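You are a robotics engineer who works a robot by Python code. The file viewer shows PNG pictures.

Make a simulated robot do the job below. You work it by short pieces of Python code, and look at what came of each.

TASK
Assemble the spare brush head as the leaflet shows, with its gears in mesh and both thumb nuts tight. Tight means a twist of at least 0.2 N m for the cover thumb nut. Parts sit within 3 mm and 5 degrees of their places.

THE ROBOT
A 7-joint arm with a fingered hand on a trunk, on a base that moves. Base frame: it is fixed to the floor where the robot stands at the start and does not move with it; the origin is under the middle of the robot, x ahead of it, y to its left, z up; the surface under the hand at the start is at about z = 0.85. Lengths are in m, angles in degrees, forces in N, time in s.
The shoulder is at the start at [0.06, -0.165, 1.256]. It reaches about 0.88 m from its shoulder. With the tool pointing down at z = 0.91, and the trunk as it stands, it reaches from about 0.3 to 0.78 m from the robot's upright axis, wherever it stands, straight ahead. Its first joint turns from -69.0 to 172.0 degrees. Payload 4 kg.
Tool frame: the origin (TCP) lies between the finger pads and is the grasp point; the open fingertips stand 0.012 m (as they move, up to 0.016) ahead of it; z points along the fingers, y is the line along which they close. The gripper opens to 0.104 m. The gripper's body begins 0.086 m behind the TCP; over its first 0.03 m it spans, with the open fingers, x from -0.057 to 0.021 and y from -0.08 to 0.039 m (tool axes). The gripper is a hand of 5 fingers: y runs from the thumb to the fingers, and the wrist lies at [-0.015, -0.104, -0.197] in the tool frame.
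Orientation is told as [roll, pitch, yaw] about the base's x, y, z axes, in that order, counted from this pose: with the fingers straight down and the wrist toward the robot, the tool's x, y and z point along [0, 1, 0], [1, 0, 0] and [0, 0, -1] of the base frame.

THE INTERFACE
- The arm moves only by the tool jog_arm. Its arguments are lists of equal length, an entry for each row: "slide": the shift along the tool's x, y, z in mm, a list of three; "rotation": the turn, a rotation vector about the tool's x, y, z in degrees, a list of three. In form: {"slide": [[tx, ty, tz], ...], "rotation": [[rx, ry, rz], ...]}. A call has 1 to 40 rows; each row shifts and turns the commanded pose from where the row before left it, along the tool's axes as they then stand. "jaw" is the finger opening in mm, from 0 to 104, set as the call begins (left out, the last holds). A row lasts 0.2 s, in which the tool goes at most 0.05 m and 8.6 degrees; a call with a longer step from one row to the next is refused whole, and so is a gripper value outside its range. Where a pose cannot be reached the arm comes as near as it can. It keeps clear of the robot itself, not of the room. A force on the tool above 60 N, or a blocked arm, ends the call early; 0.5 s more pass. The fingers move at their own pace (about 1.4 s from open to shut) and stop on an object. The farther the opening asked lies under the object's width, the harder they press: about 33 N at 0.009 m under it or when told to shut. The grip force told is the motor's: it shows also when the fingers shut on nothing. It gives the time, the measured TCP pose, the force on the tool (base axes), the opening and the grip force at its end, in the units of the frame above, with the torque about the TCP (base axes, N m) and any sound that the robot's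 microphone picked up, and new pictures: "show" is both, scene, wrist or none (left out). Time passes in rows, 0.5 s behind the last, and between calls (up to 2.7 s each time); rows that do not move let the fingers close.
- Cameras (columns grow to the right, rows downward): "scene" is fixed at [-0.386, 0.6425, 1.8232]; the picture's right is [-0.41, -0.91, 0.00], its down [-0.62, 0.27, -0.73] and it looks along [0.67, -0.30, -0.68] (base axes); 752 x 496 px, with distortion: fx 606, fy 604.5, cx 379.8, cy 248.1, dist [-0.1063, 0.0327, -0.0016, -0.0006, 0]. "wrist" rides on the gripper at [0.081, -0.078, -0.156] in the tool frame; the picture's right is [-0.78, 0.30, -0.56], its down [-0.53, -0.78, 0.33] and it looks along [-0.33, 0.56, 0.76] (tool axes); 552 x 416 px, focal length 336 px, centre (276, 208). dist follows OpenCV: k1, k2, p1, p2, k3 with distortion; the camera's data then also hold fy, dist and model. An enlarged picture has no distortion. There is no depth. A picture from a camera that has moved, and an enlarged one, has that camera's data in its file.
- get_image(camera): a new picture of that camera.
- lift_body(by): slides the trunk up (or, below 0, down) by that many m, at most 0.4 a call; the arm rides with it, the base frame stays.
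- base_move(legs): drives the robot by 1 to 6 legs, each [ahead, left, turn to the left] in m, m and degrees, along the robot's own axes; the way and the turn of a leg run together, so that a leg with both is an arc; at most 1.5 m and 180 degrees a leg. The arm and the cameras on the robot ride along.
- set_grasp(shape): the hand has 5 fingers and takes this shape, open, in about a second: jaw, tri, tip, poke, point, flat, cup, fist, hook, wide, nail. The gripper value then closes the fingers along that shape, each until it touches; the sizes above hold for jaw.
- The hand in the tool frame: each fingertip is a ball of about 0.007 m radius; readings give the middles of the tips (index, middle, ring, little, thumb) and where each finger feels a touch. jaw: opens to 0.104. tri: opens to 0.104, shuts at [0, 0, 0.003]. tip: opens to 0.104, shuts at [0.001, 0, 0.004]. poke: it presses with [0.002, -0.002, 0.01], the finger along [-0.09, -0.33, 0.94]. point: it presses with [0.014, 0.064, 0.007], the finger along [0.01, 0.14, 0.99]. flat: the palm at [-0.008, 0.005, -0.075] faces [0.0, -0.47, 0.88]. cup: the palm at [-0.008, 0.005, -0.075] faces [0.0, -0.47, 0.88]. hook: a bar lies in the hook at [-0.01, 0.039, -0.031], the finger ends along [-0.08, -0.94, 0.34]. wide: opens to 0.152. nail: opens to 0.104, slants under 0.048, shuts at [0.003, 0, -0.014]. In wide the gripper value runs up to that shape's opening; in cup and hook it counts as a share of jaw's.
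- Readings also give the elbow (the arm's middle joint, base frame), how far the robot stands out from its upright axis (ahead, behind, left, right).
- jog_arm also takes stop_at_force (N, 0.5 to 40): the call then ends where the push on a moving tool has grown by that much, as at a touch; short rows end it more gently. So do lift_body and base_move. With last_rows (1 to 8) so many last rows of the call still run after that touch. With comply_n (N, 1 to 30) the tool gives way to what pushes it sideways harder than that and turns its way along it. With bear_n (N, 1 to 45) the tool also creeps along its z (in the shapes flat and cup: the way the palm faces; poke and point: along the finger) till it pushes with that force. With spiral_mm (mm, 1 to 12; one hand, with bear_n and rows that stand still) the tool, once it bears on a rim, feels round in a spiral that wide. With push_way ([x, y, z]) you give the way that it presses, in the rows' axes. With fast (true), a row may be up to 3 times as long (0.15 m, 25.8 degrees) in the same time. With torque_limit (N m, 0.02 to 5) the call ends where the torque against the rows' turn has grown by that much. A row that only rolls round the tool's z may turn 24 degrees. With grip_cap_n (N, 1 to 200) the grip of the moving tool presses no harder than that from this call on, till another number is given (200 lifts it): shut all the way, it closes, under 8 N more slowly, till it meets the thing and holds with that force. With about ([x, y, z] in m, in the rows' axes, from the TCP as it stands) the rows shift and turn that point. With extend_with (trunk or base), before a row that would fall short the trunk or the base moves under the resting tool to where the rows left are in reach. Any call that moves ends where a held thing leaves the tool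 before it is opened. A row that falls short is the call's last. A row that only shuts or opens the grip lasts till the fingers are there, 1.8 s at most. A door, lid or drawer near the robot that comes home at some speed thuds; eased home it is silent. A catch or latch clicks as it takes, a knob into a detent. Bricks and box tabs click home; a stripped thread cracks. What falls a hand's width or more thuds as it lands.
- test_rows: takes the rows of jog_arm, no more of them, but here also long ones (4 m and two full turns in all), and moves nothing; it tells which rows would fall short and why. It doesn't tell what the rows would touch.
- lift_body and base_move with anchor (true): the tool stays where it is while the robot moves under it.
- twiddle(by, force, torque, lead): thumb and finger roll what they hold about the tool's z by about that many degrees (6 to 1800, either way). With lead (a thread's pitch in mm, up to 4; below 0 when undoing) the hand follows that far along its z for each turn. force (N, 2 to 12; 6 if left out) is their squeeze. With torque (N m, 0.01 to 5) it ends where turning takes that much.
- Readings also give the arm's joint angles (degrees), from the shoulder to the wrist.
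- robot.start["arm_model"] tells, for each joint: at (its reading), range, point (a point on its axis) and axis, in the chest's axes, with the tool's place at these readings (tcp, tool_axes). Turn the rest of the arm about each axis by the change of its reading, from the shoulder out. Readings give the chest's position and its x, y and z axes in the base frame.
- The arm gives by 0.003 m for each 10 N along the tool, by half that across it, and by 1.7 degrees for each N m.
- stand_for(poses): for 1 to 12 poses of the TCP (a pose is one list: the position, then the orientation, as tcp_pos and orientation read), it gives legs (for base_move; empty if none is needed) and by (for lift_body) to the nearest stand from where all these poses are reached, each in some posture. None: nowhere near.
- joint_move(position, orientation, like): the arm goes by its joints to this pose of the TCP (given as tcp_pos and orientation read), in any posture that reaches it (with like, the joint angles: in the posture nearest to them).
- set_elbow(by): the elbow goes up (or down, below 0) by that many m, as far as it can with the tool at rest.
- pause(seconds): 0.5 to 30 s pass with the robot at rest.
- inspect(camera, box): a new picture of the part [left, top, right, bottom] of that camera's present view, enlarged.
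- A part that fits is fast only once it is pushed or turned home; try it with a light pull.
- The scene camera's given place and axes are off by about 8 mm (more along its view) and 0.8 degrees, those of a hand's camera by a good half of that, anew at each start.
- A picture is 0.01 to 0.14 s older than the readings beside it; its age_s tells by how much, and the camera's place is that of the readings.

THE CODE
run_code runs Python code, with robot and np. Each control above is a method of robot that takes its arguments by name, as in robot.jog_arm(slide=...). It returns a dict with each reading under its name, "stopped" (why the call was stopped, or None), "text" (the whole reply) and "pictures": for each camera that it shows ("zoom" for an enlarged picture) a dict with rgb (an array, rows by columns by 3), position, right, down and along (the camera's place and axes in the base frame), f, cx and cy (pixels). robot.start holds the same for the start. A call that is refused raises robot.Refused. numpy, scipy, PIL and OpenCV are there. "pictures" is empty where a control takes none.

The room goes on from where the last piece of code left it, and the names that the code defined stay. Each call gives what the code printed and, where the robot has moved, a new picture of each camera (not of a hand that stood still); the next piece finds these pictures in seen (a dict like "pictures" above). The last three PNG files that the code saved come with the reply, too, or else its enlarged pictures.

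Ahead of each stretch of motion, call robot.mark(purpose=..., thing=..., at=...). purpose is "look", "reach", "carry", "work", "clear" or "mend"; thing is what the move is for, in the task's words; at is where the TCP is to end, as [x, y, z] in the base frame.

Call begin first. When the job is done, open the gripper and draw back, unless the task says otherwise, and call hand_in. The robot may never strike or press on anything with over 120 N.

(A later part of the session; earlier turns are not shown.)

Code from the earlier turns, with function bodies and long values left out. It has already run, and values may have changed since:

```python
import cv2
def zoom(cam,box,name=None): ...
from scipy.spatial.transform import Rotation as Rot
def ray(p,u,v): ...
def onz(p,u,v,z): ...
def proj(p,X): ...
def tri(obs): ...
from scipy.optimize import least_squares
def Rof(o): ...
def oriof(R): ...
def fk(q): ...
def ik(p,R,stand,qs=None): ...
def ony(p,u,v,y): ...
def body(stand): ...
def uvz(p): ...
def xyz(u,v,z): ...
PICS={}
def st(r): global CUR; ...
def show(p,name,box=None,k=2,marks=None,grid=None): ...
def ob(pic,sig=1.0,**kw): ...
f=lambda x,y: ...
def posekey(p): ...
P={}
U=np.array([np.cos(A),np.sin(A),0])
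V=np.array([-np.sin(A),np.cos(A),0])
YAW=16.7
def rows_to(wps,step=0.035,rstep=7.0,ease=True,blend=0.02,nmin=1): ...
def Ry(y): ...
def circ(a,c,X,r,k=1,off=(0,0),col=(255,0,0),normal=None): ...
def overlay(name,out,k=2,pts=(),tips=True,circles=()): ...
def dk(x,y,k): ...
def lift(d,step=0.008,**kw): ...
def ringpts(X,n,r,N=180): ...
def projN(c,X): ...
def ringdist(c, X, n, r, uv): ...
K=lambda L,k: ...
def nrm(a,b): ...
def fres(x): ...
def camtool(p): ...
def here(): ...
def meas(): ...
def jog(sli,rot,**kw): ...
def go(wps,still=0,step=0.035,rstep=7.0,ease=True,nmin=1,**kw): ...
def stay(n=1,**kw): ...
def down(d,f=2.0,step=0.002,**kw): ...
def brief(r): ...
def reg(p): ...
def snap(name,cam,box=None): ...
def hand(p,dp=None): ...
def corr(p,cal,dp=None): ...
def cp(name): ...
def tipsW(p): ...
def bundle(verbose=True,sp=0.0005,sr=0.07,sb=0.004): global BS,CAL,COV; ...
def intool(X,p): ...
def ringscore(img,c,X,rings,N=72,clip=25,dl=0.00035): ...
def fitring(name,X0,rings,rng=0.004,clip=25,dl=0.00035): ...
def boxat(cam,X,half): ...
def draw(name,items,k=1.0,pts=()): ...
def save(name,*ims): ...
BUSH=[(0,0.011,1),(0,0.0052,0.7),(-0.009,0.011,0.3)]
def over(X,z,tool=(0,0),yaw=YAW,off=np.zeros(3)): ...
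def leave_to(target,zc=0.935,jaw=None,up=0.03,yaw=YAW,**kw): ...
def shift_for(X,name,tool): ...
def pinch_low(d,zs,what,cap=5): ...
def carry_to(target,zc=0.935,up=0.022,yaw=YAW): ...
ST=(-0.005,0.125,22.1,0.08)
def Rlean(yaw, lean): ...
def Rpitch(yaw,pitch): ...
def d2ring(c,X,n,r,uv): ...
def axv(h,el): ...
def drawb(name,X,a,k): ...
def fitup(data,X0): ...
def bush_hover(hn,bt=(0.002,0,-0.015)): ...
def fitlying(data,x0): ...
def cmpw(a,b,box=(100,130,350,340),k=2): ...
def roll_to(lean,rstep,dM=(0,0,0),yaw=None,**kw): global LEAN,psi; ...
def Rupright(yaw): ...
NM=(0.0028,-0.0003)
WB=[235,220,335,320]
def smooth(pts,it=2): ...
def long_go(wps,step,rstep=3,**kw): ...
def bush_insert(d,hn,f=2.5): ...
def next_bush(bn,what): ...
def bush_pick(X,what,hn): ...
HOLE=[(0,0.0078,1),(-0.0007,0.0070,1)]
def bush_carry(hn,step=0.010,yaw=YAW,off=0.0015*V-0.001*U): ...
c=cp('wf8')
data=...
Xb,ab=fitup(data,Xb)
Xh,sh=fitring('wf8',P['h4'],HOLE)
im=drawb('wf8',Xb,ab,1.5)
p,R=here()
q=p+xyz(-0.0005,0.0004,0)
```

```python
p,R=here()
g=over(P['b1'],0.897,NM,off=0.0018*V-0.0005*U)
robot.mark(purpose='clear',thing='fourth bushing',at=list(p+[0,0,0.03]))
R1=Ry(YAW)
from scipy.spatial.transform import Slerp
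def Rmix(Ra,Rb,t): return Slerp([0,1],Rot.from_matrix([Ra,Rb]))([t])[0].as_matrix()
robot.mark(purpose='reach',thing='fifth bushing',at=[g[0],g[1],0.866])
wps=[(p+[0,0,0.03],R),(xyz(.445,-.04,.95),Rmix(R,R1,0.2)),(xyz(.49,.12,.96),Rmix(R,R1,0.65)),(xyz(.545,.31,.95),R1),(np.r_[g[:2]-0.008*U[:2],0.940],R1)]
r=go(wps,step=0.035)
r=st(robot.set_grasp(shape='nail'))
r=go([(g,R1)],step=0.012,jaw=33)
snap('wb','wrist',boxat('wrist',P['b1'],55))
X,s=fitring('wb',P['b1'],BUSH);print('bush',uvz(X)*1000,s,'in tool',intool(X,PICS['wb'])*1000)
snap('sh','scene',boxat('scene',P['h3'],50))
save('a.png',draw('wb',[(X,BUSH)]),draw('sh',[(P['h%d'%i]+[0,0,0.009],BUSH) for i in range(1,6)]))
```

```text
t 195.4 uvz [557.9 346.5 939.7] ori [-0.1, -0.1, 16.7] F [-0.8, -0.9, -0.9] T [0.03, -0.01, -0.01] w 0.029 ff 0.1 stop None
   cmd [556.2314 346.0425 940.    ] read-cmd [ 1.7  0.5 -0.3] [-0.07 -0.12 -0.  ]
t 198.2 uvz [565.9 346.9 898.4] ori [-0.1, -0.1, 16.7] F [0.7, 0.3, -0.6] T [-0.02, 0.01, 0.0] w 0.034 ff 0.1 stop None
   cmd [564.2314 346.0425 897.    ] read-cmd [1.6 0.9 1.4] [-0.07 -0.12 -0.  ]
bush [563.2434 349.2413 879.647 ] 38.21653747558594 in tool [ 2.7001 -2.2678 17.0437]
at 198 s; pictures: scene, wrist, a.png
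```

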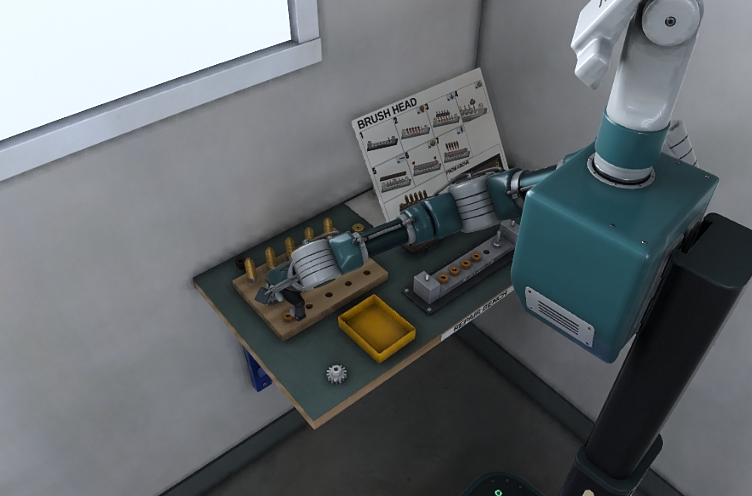

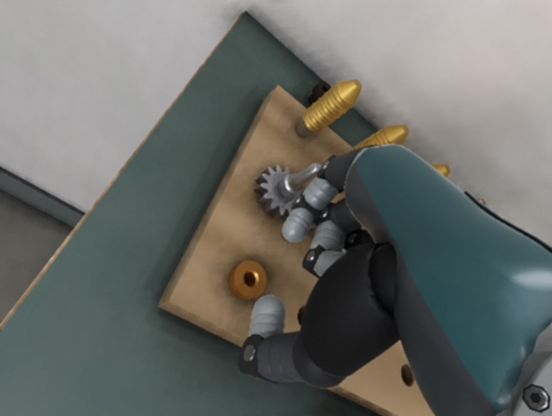

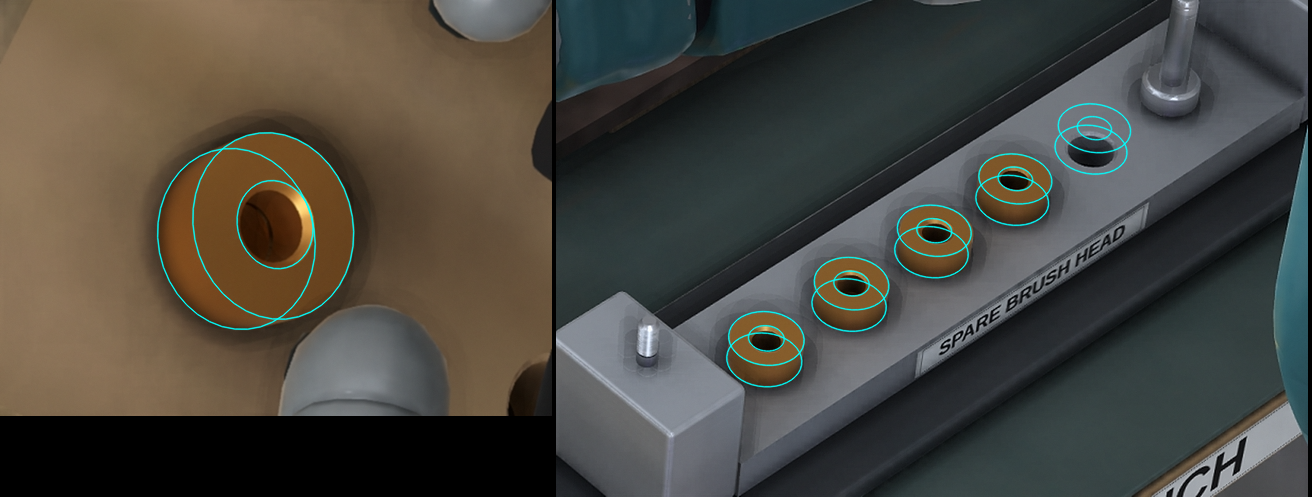

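```python
bush_pick(X,'fifth bushing','h5')
```

```text
t 199.3 uvz [565.2 346.3 870.2] ori [-0.1, -0.1, 16.7] F [0.3, 0.4, -0.6] T [0.01, -0.02, -0.01] w 0.0339 ff 0.1 stop None
   cmd [562.3241 345.9151 870.5   ] read-cmd [ 2.8  0.4 -0.3] [-0.07 -0.12 -0.  ]
t 200.9 uvz [564.3 346.7 864.8] ori [0.0, -0.2, 16.7] F [-0.2, 0.4, 1.9] T [0.03, -0.02, 0.03] w 0.0332 ff 0.1 stop stopped in row 5: the force on the tool changed by as much as was asked; the commanded pose now lies on the row's line, as far along as the tool got
   | touch: [[0.0067, 0.0195, -0.006], -, -, -, -]
   cmd [562.3241 345.9151 864.8   ] read-cmd [2.  0.7 0. ] [ 0.06 -0.19 -0.  ]
t 202.7 uvz [564.5 346.6 864.2] ori [0.0, -0.2, 16.7] F [1.3, 0.1, 3.6] T [0.04, 0.01, 0.03] w 0.0168 ff 3.1 stop None
   | mean force: [0.09, -0.92, 2.73]
   | touch: [[0.0049, 0.0126, -0.0114], -, -, -, [0.0022, -0.0109, -0.0153]]
   cmd [562.3241 345.9151 864.2   ] read-cmd [2.2 0.7 0. ] [ 0.06 -0.19 -0.  ]
[0.0026, 0.0152, -0.0137] [0.0027, -0.0168, -0.0148]
t 204.3 uvz [562.8 347.2 888.6] ori [-0.1, -0.1, 16.7] F [0.1, -0.3, 0.6] T [-0.02, -0.01, 0.0] w 0.016 ff 3.4 stop None
   | touch: [[0.0029, 0.0095, -0.0135], -, -, -, [0.0035, -0.0107, -0.0147]]
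   cmd [562.3241 345.9151 889.2   ] read-cmd [ 0.5  1.3 -0.6] [-0.07 -0.12 -0.  ]
[[0.0026, 0.0152, -0.0137], [-0.0087, -0.0036, -0.052], [-0.0241, -0.0071, -0.0599], [-0.0359, -0.0075, -0.0665], [0.0027, -0.0168, -0.0148]]
at 204 s; pictures: scene, wrist, a.png
```

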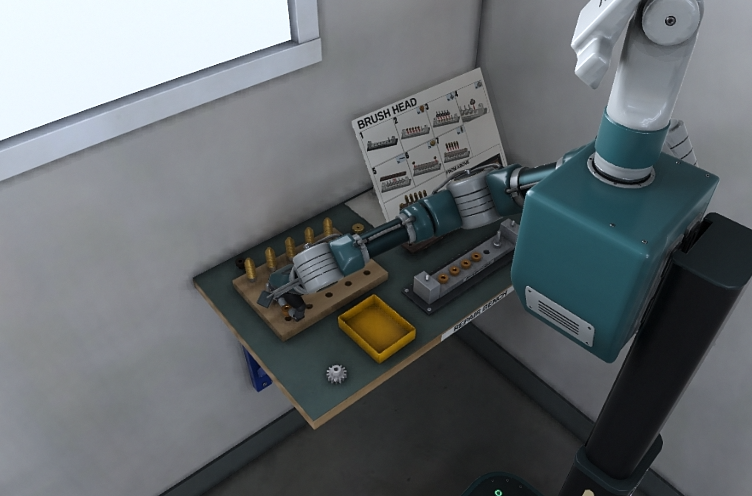

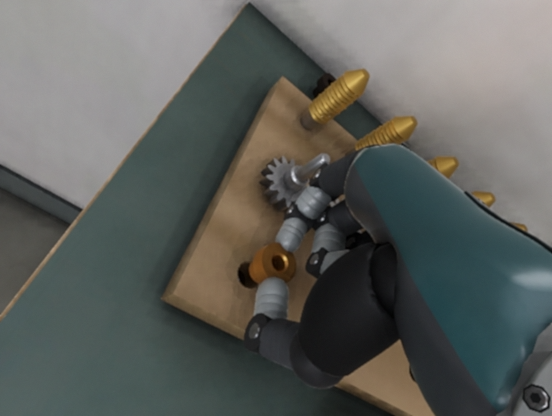

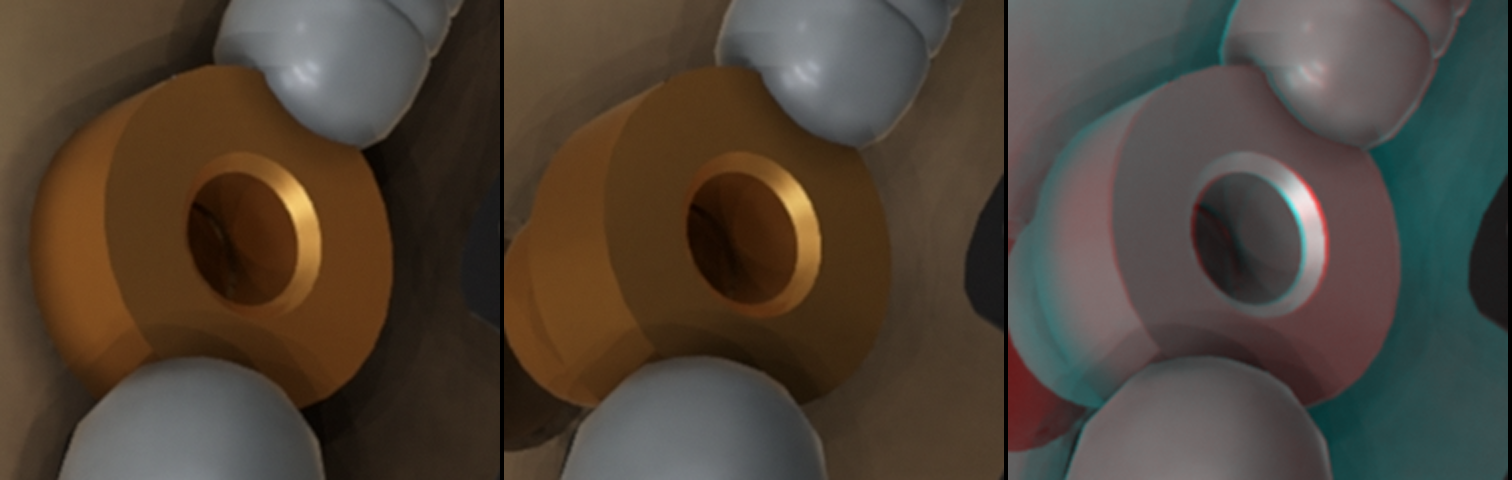

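```python
def glide(wps,step=0.007,rstep=3.0,**kw):
    p0,R0_=here();ps=np.array([p0]+[np.array(w[0],float) for w in wps]);Rs=[R0_]+[w[1] for w in wps]
    L=[max(np.linalg.norm(ps[i+1]-ps[i])/step,np.degrees(Rot.from_matrix(Rs[i].T@Rs[i+1]).magnitude())/rstep,1e-6) for i in range(len(ps)-1)]
    c=np.r_[0,np.cumsum(L)];tot=c[-1];sl=Slerp(c,Rot.from_matrix(np.array(Rs)))
    k=int(np.ceil(tot/37.5));r=None
    for j in range(k):
        a,b=tot*j/k,min(tot,tot*(j+1)/k)
        ts=[t for t in c if a+1e-6<t<b-1e-6]+[b]
        r=go([(np.array([np.interp(t,c,ps[:,i]) for i in range(3)]),sl(t).as_matrix()) for t in ts],step=step,rstep=rstep,**kw)
        if r['stopped']: break
    return r
def withyaw(pts,y0,y1,f0=0.0,f1=1.0):
    ps=np.array([here()[0]]+list(pts));c=np.cumsum(np.linalg.norm(np.diff(ps,axis=0),axis=1));c=c/c[-1]
    t=np.clip((c-f0)/(f1-f0),0,1);return [(q,Ry(y0+(y1-y0)*s)) for q,s in zip(pts,t)]
g=over(P['h5'],0.897,(0.0022,-0.0005),58,off=0.0010*V-0.0005*U)
p,R=here()
robot.mark(purpose='carry',thing='fifth bushing',at=[g[0],g[1],0.866])
pts=smooth([p,xyz(.558,.32,.900),xyz(.548,.10,.900),xyz(.52,.0,.900),g+xyz(.015,.018,.003),g])
r=glide(withyaw(pts,YAW,58,0.4,0.98),step=0.007)
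snap('k3','wrist',WB)
if not r['stopped']: d=bush_hover('h5',(0.0026,-0.0005,-0.015))
```

```text
t 212.0 uvz [544.7 102.9 899.6] ori [0.2, -0.3, 23.5] F [0.2, 0.1, -0.3] T [-0.02, 0.03, 0.0] w 0.016 ff 3.0 stop None
   | touch: [[0.0033, 0.0104, -0.0136], -, -, -, [0.0029, -0.0117, -0.0148]]
   cmd [544.4205 103.8039 900.    ] read-cmd [ 0.2 -0.9 -0.4] [ 0.3  -0.19 -0.32]
t 220.6 uvz [ 441.9 -112.5  895.7] ori [-0.1, -0.4, 57.8] F [-0.1, -0.1, 0.5] T [0.0, 0.01, -0.02] w 0.0161 ff 3.0 stop None
   | touch: [[0.0039, 0.0106, -0.0139], -, -, -, [0.0035, -0.0111, -0.0145]]
   cmd [ 440.0464 -112.7803  897.    ] read-cmd [ 1.9  0.2 -1.3] [ 0.29 -0.3  -0.2 ]
held in tool [  4.8825  -0.1048 -15.0007] 35.531654357910156 hole [ 437.4292 -110.3791  871.6112] 43.600189208984375 shift [-1.6496 -1.5115  0.    ]
at 221 s; pictures: scene, wrist, a.png
```

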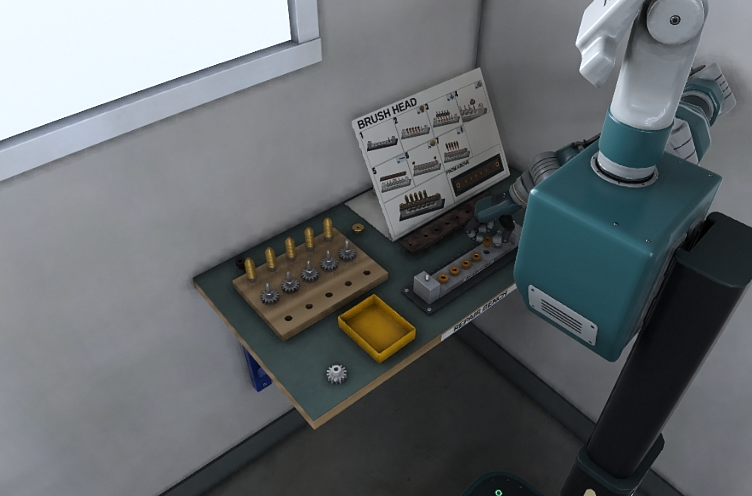

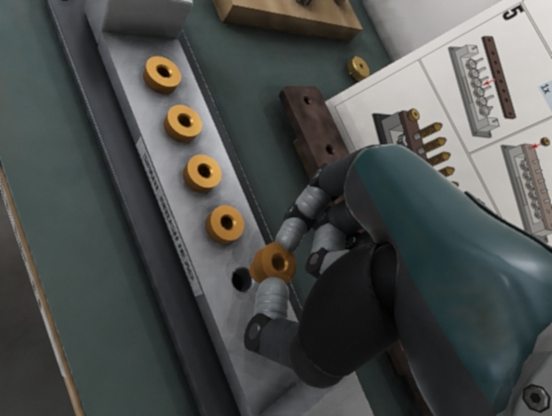

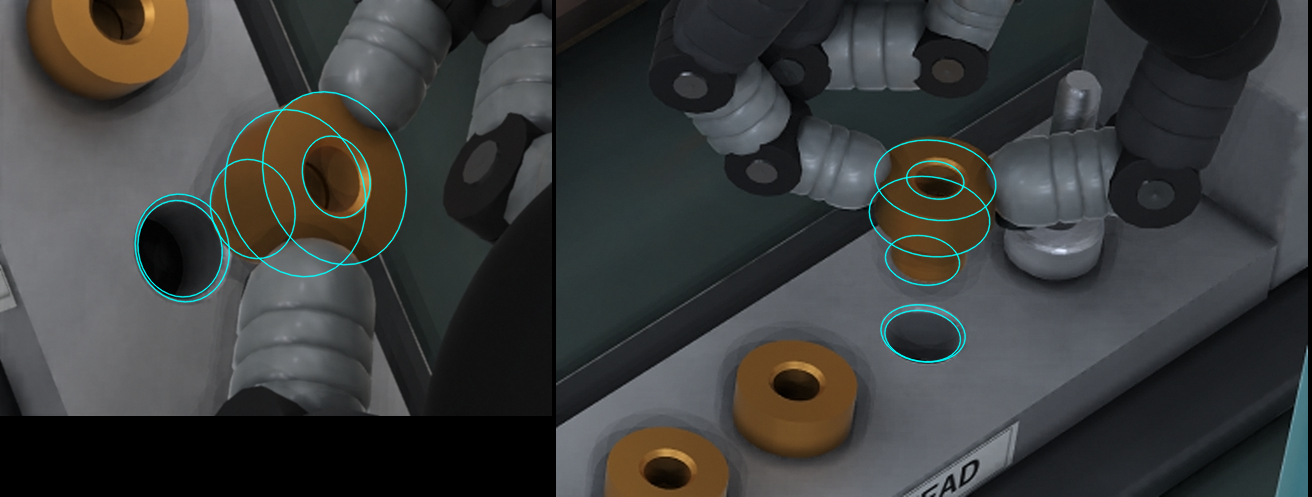

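```python
cmpw('k2','k3',(130,60,380,300))
snap('sh','scene',boxat('scene',P['h5']+[0,0,0.022],22))
save('b.png',show(PICS['wh'],None,k=1.5),show(PICS['sh'],None,k=1.3))
```

```text
at 221 s; pictures: a.png, b.png
```

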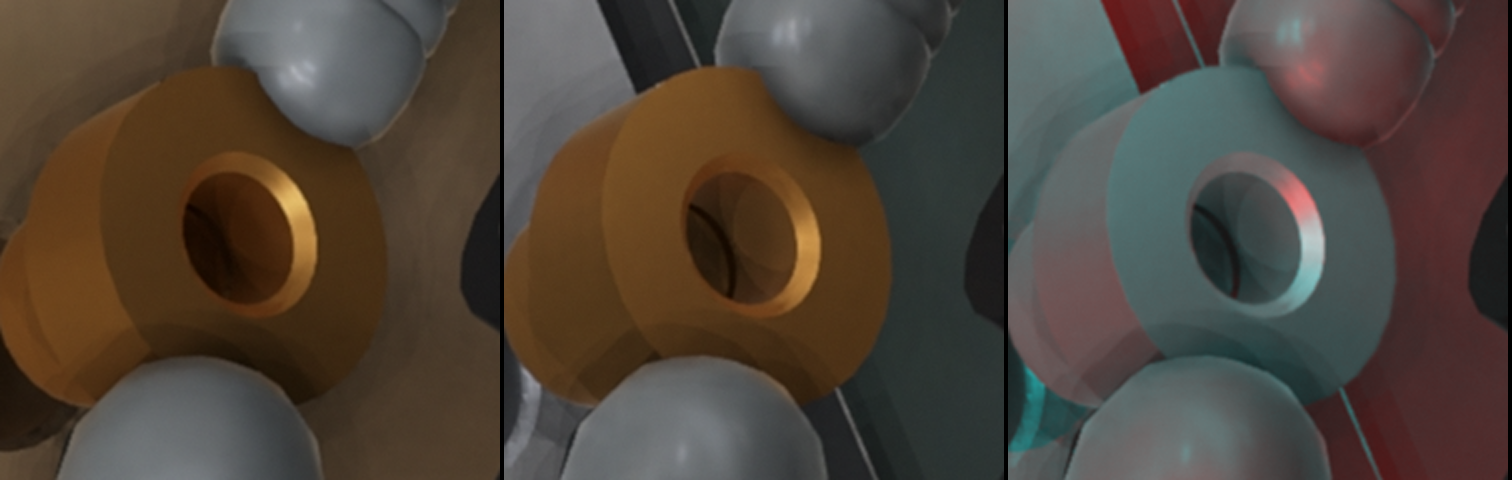

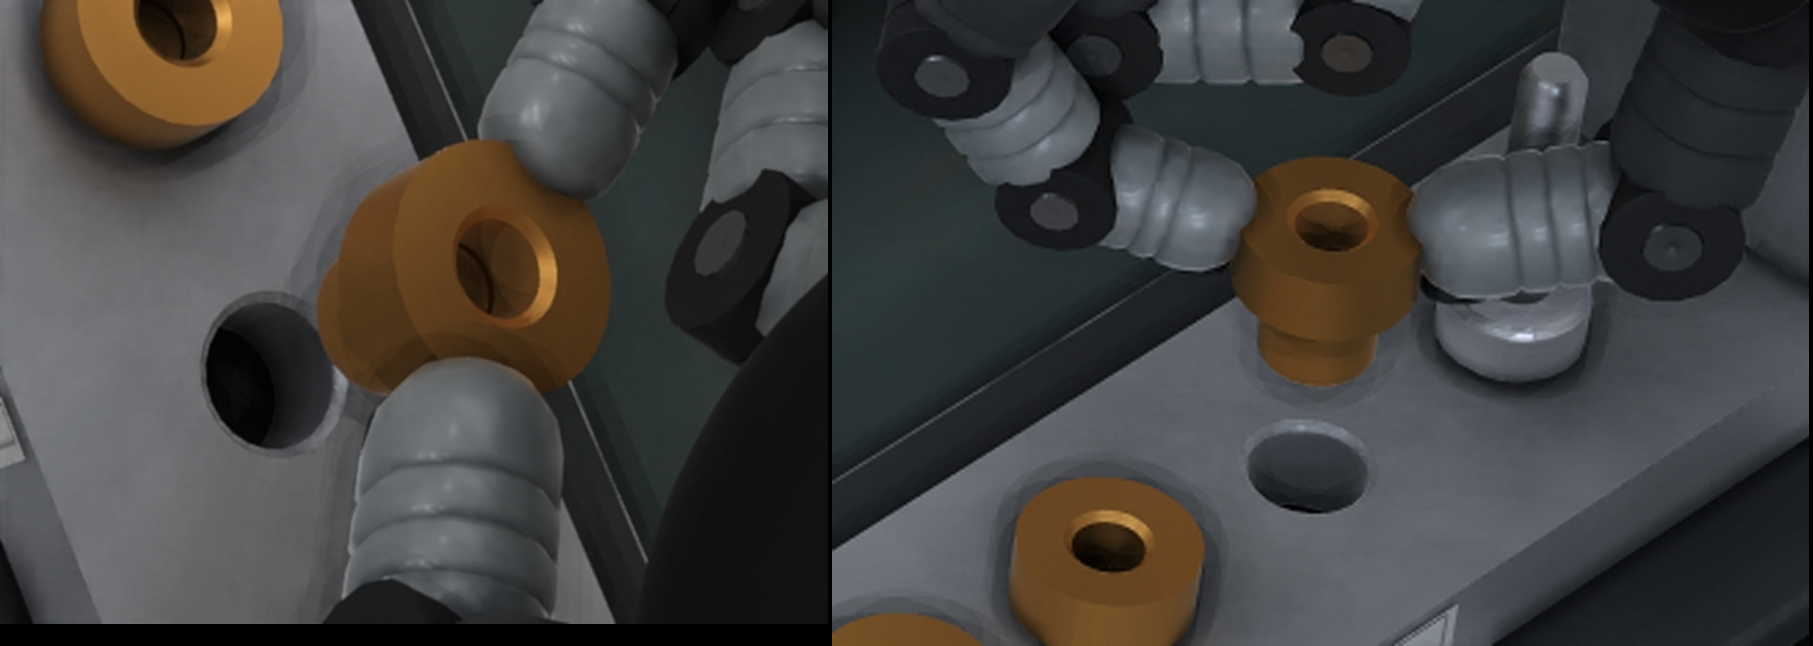

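```python
cw,cs=cp('wh'),cp('sh')
Xt,e=tri([(cw,*dk(506,266,1.5)),(cs,*dk(500,219.5,1.3))]);print(uvz(Xt)*1000,e,intool(Xt,PICS['wh'])*1000)
Xh,e=tri([(cw,*dk(275,374,1.5)),(cs,*dk(477,467,1.3))]);print(uvz(Xh)*1000,e)
Xs,e=tri([(cw,*dk(379,315,1.5)),(cs,*dk(485,343,1.3))]);print(uvz(Xs)*1000,e)
print('shift',uvz(Xh-Xt)*1000)
```

```text
[ 438.5536 -109.0099  910.9785] [np.float64(0.0001936374088296804), np.float64(0.00019363740882962958)] [  5.119   -0.5858 -16.0769]
[ 437.5614 -110.7254  871.2998] [np.float64(2.511138354541337e-05), np.float64(2.5111383545570782e-05)]
[ 437.8033 -108.9908  891.9319] [np.float64(0.00023833057733725616), np.float64(0.0002383305773373982)]
shift [ -0.9922  -1.7155 -39.6787]
at 221 s; pictures: none, as the robot has not moved
```

```python
p,R=here();q=p+xyz(-0.0009,-0.0016,0)
r=go([(q-[0,0,0.010],R)],step=0.005,ease=False)
r=down(0.025,2.5,0.003)
snap('sh','scene',boxat('scene',P['h5']+[0,0,0.02],30));snap('k4','wrist',WB)
save('b.png',PICS['k4']['rgb'],draw('sh',[(P['h5']+[0,0,0.009],BUSH)]))
```

```text
t 221.5 uvz [ 440.9 -115.2  884.1] ori [-0.1, -0.4, 57.8] F [0.8, 0.6, -0.3] T [0.02, 0.0, 0.02] w 0.0161 ff 2.9 stop None
   | touch: [[0.0028, 0.0095, -0.0142], -, -, -, [0.003, -0.011, -0.0151]]
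   cmd [ 439.1464 -114.3803  887.    ] read-cmd [ 1.8 -0.8 -2.9] [ 0.29 -0.3  -0.2 ]
t 223.8 uvz [ 442.8 -115.   865.3] ori [-0.1, -0.4, 57.8] F [0.5, 0.6, -0.3] T [0.01, 0.01, -0.01] w 0.0158 ff 3.0 stop stopped in row 9: the force on the tool changed by as much as was asked; the commanded pose now lies on the row's line, as far along as the tool got
   | touch: [[0.0042, 0.0093, -0.0131], -, -, -, [0.0024, -0.0113, -0.0155]]
   cmd [ 439.1464 -114.3803  865.3333] read-cmd [ 3.7 -0.6 -0. ] [ 0.29 -0.3  -0.2 ]
at 224 s; pictures: scene, wrist, b.png
```

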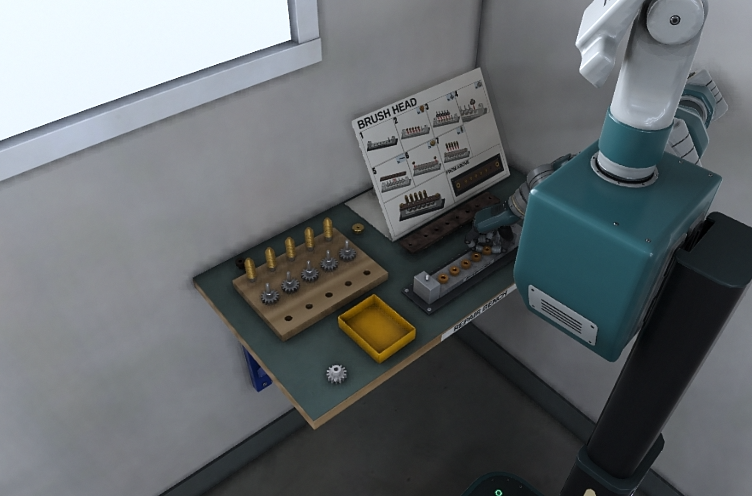

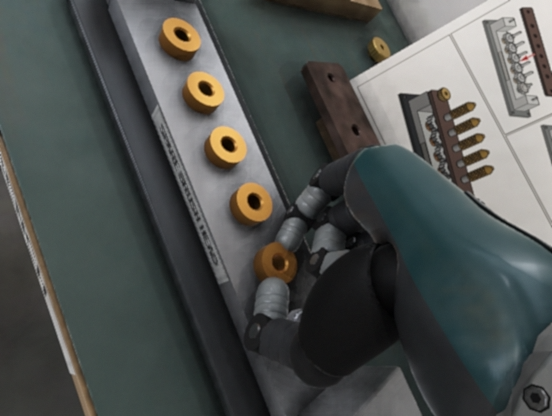

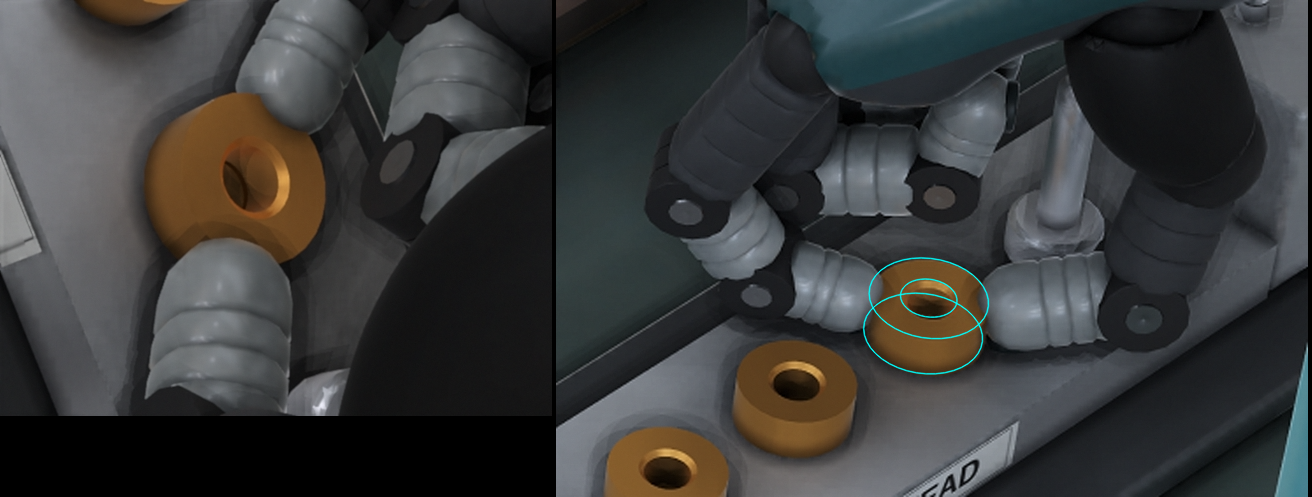

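```python
snap('sg1','scene',boxat('scene',(P['g1']+P['g2'])/2-[0,0,0.025],30))
snap('sg4','scene',boxat('scene',(P['g4']+P['g5'])/2-[0,0,0.025],30))
save('a.png',show(PICS['sg1'],None,k=1.2),show(PICS['sg4'],None,k=1.2))
snap('sleaf','scene',[385,85,495,160])
save('b.png',show(PICS['sleaf'],None,k=2))
snap('sleaf2','scene',[375,140,505,226])
save('c.png',show(PICS['sleaf2'],None,k=2))
```

```text
at 224 s; pictures: a.png, b.png, c.png
```

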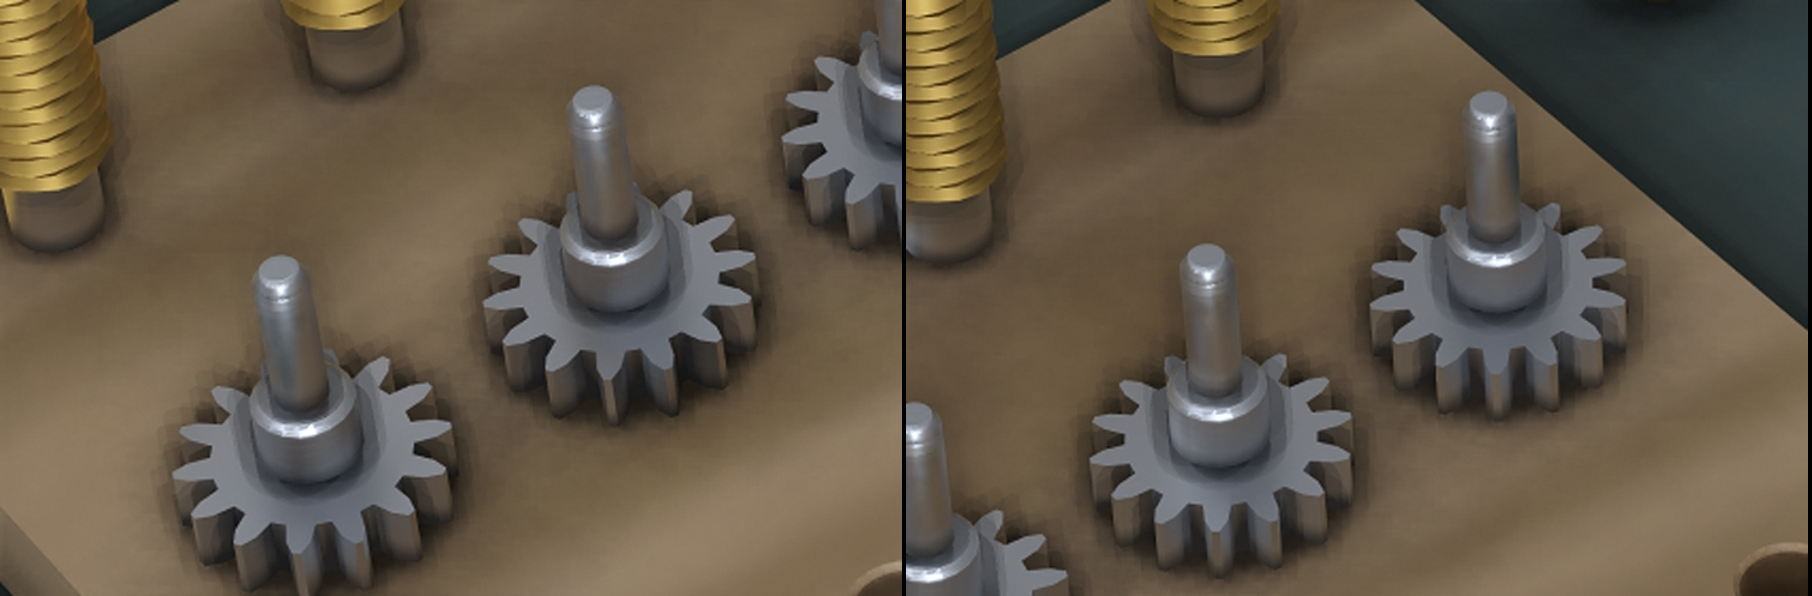

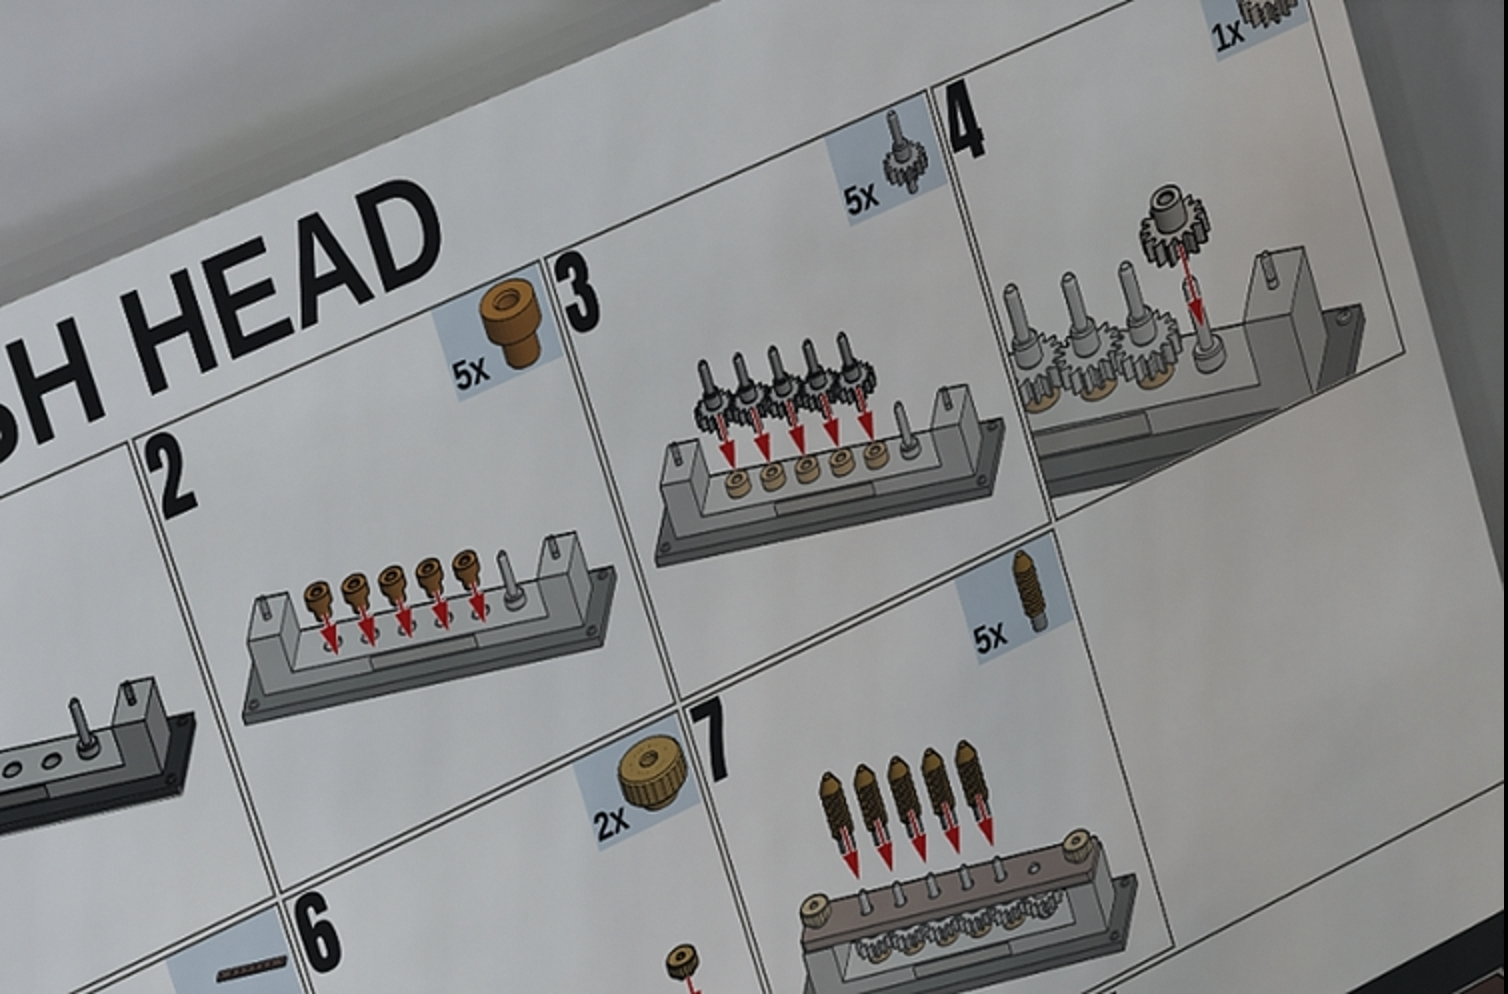

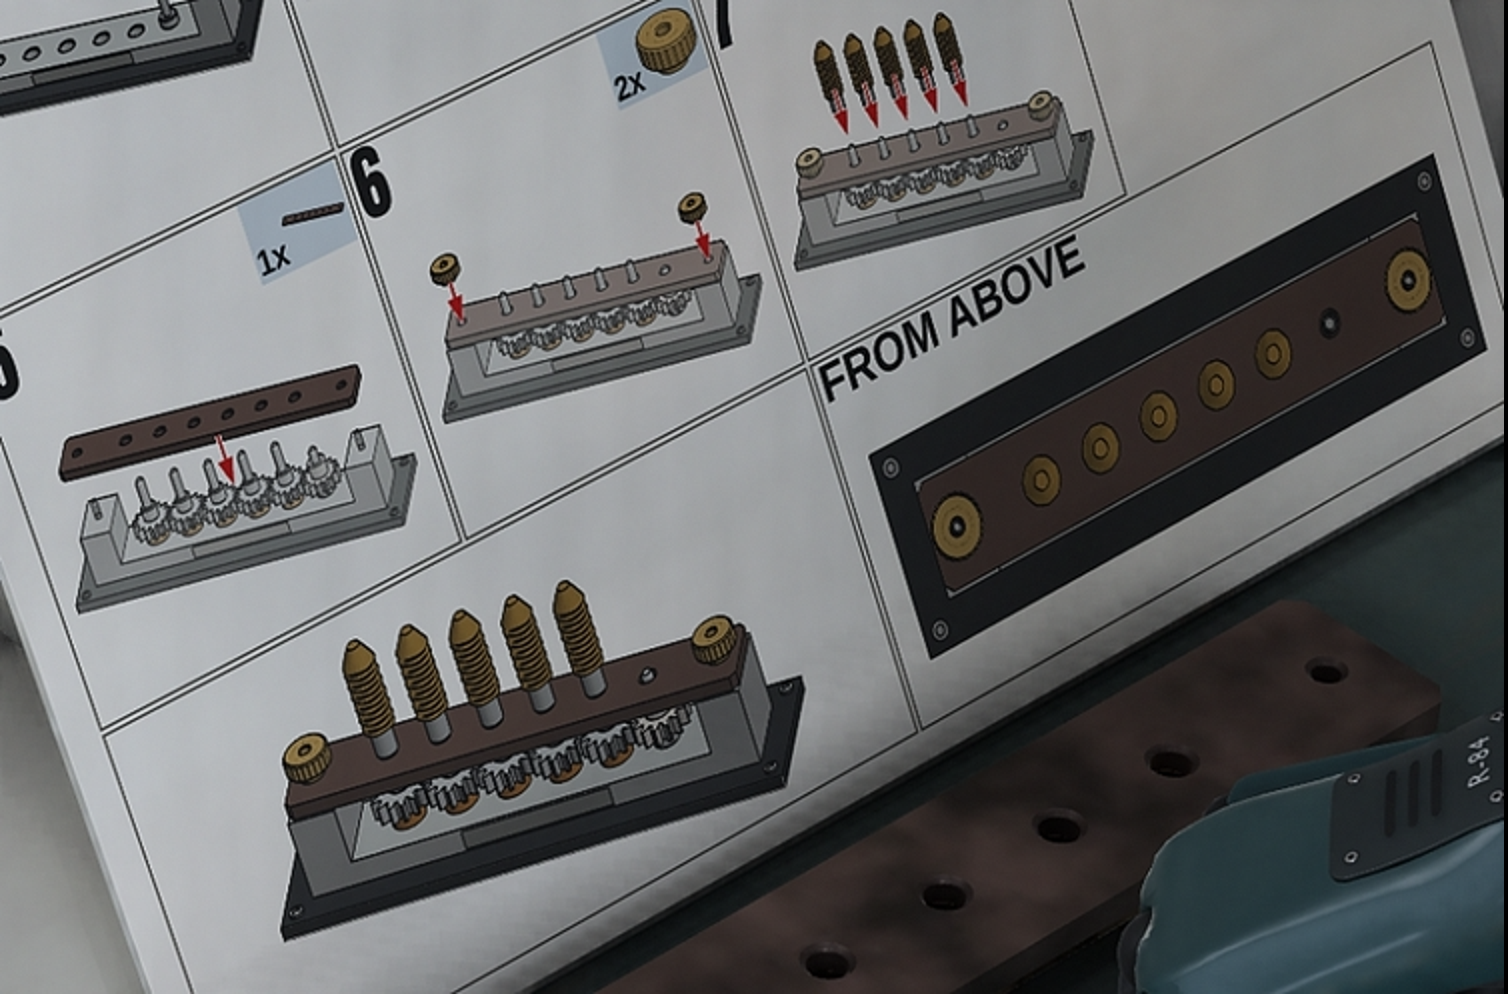

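```python
cs=cp('sg1')
tips=K([(301,550),(240,542),(194,516),(175,474),(181,431),(215,388),None and (0,0) or (262,358),(331,350),(386,358),(428,386),(452,427),(446,473),(414,514),(362,540)],1.2)
idx=[0,1,2,3,4,5,7,8,9,10,11,12,13]
def f(x):
    C=xyz(x[0]/1000,x[1]/1000,x[2]/1000);out=[]
    for i in idx:
        a=np.radians(x[3]-i*360/14);out+=list(proj(cs,C+0.020*(np.cos(a)*U+np.sin(a)*V))-tips[i])
    out+=list(3*(proj(cs,np.r_[C[:2],x[4]/1000])-dk(278,268,1.2)))
    out+=[(x[4]-917.7)*5]
    return out
s=least_squares(f,[633,350,882,140,917.7]);print(s.x,np.abs(s.fun).max())
print(uvz(P['g1'])*1000)
def gear_outline(m=0.0025,z=14,ra=0.020,rf=0.0144,back=0.0002):
    rp=m*z/2;rb=rp*np.cos(np.radians(20));inv=lambda a:np.tan(a)-a
    half=lambda r:(np.pi*m/2-back)/(2*rp)+inv(np.radians(20))-inv(np.arccos(min(1,rb/r)))
    rs=np.linspace(rf,ra,8);one=[(r,-half(r)) for r in rs]+[(r,half(r)) for r in rs[::-1]]
    return np.array([(r,a+2*np.pi*i/z) for i in range(z) for r,a in one])
GO=gear_outline()
def gearpts(C,ph,a=np.array([0,0,1.])):
    e1=U-a*(U@a);e1/=np.linalg.norm(e1);e2=np.cross(a,e1);t=GO[:,1]+np.radians(ph)
    return C+GO[:,:1]*(np.cos(t)[:,None]*e1+np.sin(t)[:,None]*e2)
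def poly(im,c,pts,k,col=(0,255,255),closed=True):
    q=(np.array([proj(c,x) for x in pts])+.5)*k-.5
    cv2.polylines(im,[(q*16).astype(np.int32)],closed,col,1,cv2.LINE_AA,4)
im=show(PICS['sg1'],None,k=2);C=xyz(*(s.x[:3]/1000))
poly(im,cs,gearpts(C,s.x[3]),2);poly(im,cs,gearpts(C-[0,0,0.010],s.x[3]),2,(255,0,0))
for dz,r_ in ((0,0.008),(0.009,0.008),(0.010,0.007),(0.010,0.004),(0.033,0.004),(0.036,0.0028)): circ(im,cs,C+[0,0,dz],r_,2,normal=[0,0,1],col=(0,255,0))
save('a.png',im[380:,200:900])
print(BUSH,HOLE)
```

```text
[634.1321 350.1579 880.0793 141.5708 917.5722] 4.294196508583525
[633.6925 350.6027 917.7425]
[(0, 0.011, 1), (0, 0.0052, 0.7), (-0.009, 0.011, 0.3)] [(0, 0.0078, 1), (-0.0007, 0.007, 1)]
at 224 s; pictures: a.png
```

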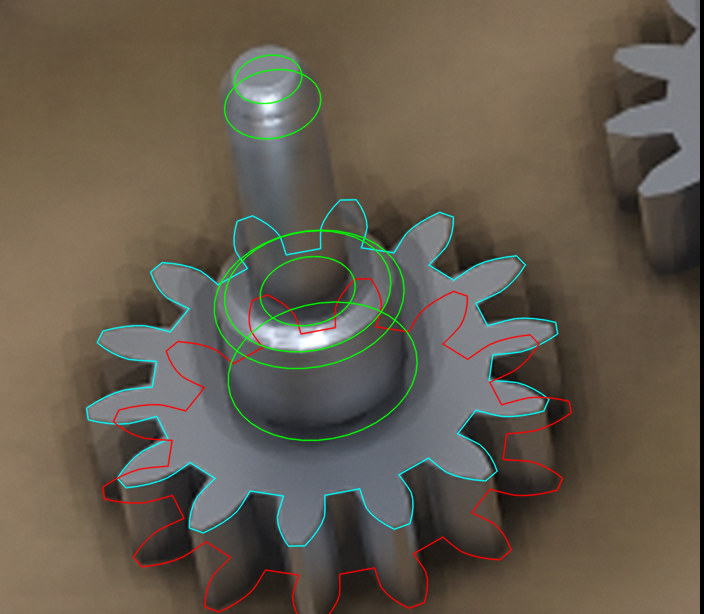

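```python
p,R=here()
robot.mark(purpose='clear',thing='fifth bushing',at=[p[0],p[1],0.945])
stay(1,jaw=28)
r=go([(p+[0,0,0.02],R),(np.r_[(p+0.006*U+0.004*V)[:2],0.92],R),(np.r_[(p+0.03*U+0.02*V)[:2],0.95],Ry(52))],step=0.022)
GT=(0.0,0.0023)
g=over(P['g5'],0.931,GT,off=0.0015*V+0.0015*U)
robot.mark(purpose='reach',thing='first shaft gear',at=[g[0],g[1],0.9085])
r=st(robot.set_grasp(shape='tri'))
r=go([(xyz(.55,.04,.96),Ry(30)),(np.r_[(g-0.015*U-0.018*V)[:2],0.947],Ry(YAW)),(g,Ry(YAW))],step=0.024,jaw=26)
print(r['fingertips'])
snap('wg','wrist',boxat('wrist',P['g5']-[0,0,0.015],75));snap('sg','scene',boxat('scene',P['g5']-[0,0,0.005],35))
overlay('wg','a.png',k=1.5,pts=['g5','g4']);overlay('sg','b.png',k=1.2,pts=['g5','g4'])
```

```text
t 225.1 uvz [ 441.5 -114.8  864.5] ori [-0.1, -0.4, 57.8] F [-0.2, 0.3, 0.8] T [0.03, 0.03, 0.01] w 0.028 ff 0.0 stop None
   | mean force: [0.21, -0.07, 0.39]
   | touch: [[0.0064, 0.0167, -0.0073], -, -, -, -]
   cmd [ 439.1464 -114.3803  865.3333] read-cmd [ 2.4 -0.4 -0.8] [ 0.29 -0.3  -0.2 ]
t 226.7 uvz [472.6 -95.8 950.5] ori [-0.4, -0.3, 51.9] F [0.0, -0.8, 0.7] T [0.04, 0.03, 0.02] w 0.0282 ff 0.2 stop None
   cmd [469.1464 -94.3803 950.    ] read-cmd [ 3.4 -1.5  0.5] [-0.01 -0.5  -0.1 ]
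t 230.9 uvz [629.9 141.8 931.1] ori [-0.3, -0.4, 16.7] F [-0.3, 0.0, -0.7] T [-0.01, -0.06, 0.01] w 0.0262 ff 0.2 stop None
   cmd [628.8703 141.0476 931.    ] read-cmd [1.  0.7 0.1] [-0.17 -0.47 -0.  ]
[[0.0085, 0.0203, 0.0038], [-0.009, 0.0195, 0.0041], [-0.0251, -0.0072, -0.0551], [-0.036, -0.008, -0.0619], [0.0002, -0.0212, 0.0026]]
at 231 s; pictures: scene, wrist, a.png, b.png
```

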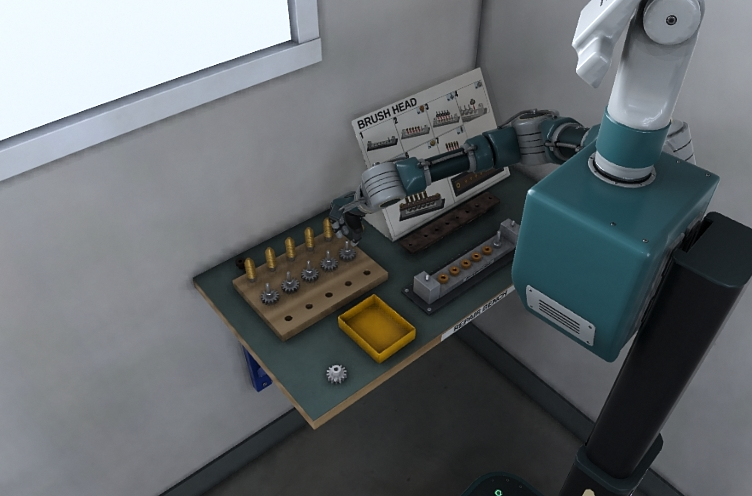

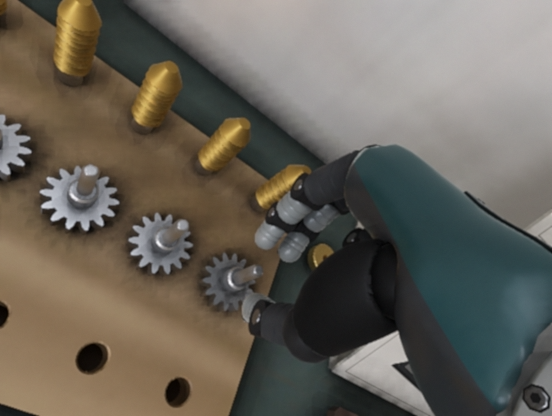

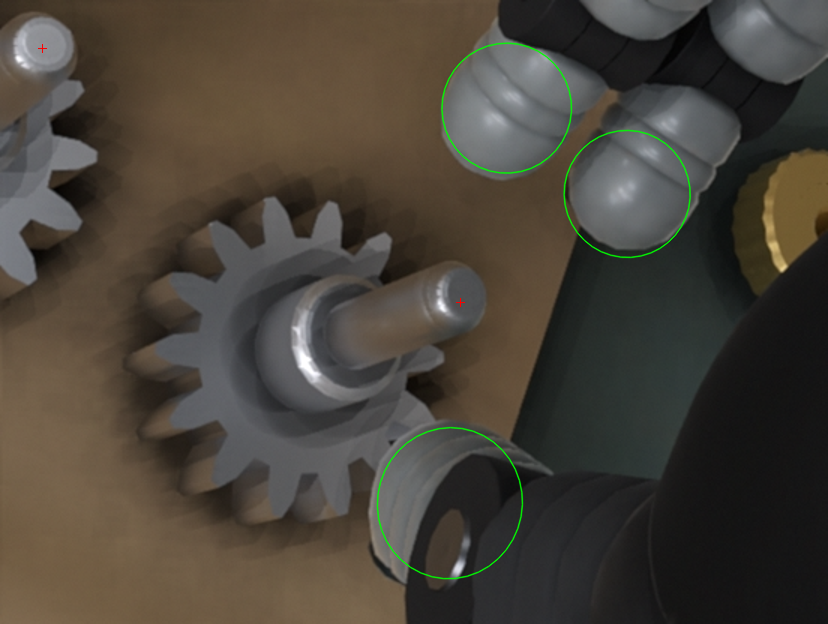

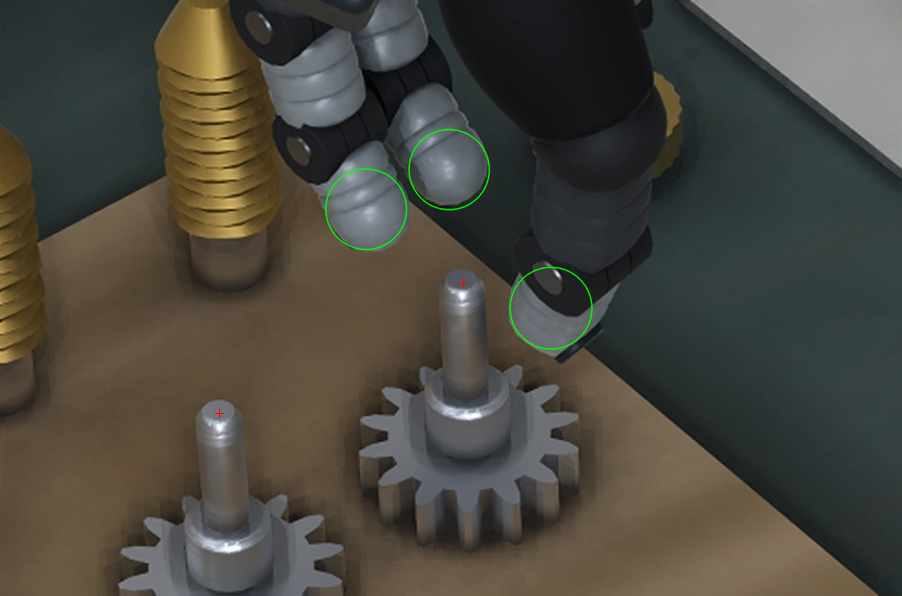

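```python
cw,cs=cp('wg'),cp('sg')
Xt,e=tri([(cw,*dk(462,298,1.5)),(cs,*dk(462,281,1.2))]);print('top',uvz(Xt)*1000,e,intool(Xt,PICS['wg'])*1000)
tw=K([(389,236),(332,202),(269,198),(211,224),(171,277),(157,347),(171,419),(215,481),(277,515),(343,514),(443,357)],1.5)
ts=K([(468,511),(421,503),(381,483),(360,452),(361,420),(387,390),(424,368),(519,367),(556,387),(579,417),(579,451),(556,482),(516,504)],1.2)
def f(x):
    C=xyz(*(x[:3]/1000));a=np.radians(x[3]+np.arange(14)*360/14);X=C+x[4]/1000*(np.cos(a)[:,None]*U+np.sin(a)[:,None]*V);out=[]
    for c,pts in ((cw,tw),(cs,ts)):
        q=projN(c,X)
        for t in pts: out+=list(q[np.linalg.norm(q-t,axis=1).argmin()]-t)
    return out
s=least_squares(f,[633,142.5,881,13,20]);print(s.x,np.std(s.fun))
C=xyz(*(s.x[:3]/1000))
GO=gear_outline(back=0.0006,ra=0.0199)
GH=0.0365
GR=[(0,0.0075),(0.009,0.0075),(0.010,0.0065),(0.010,0.004),(GH-0.002,0.004),(GH,0.0028)]
def drawg(name,C,ph,a=np.array([0,0,1.]),k=1.5,im=None,stub=None):
    c=cp(name)
    if im is None: im=show(PICS[name],None,k=k)
    poly(im,c,gearpts(C,ph,a),k)
    for dz,r_ in GR: circ(im,c,C+a*dz,r_,k,normal=a,col=(0,255,0))
    if stub: circ(im,c,C-a*stub,0.003,k,normal=a,col=(255,0,0))
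    return im
save('a.png',drawg('wg',C,s.x[3]),drawg('sg',C,s.x[3],k=1.2))
```

```text
top [633.066  142.4371 917.8253] [np.float64(0.00012630313051660845), np.float64(0.00012630313051655647)] [ 1.6669  2.3633 12.3178]
[633.9566 142.137  880.3216  12.5913  19.6058] 1.0917345542254815
at 231 s; pictures: a.png
```

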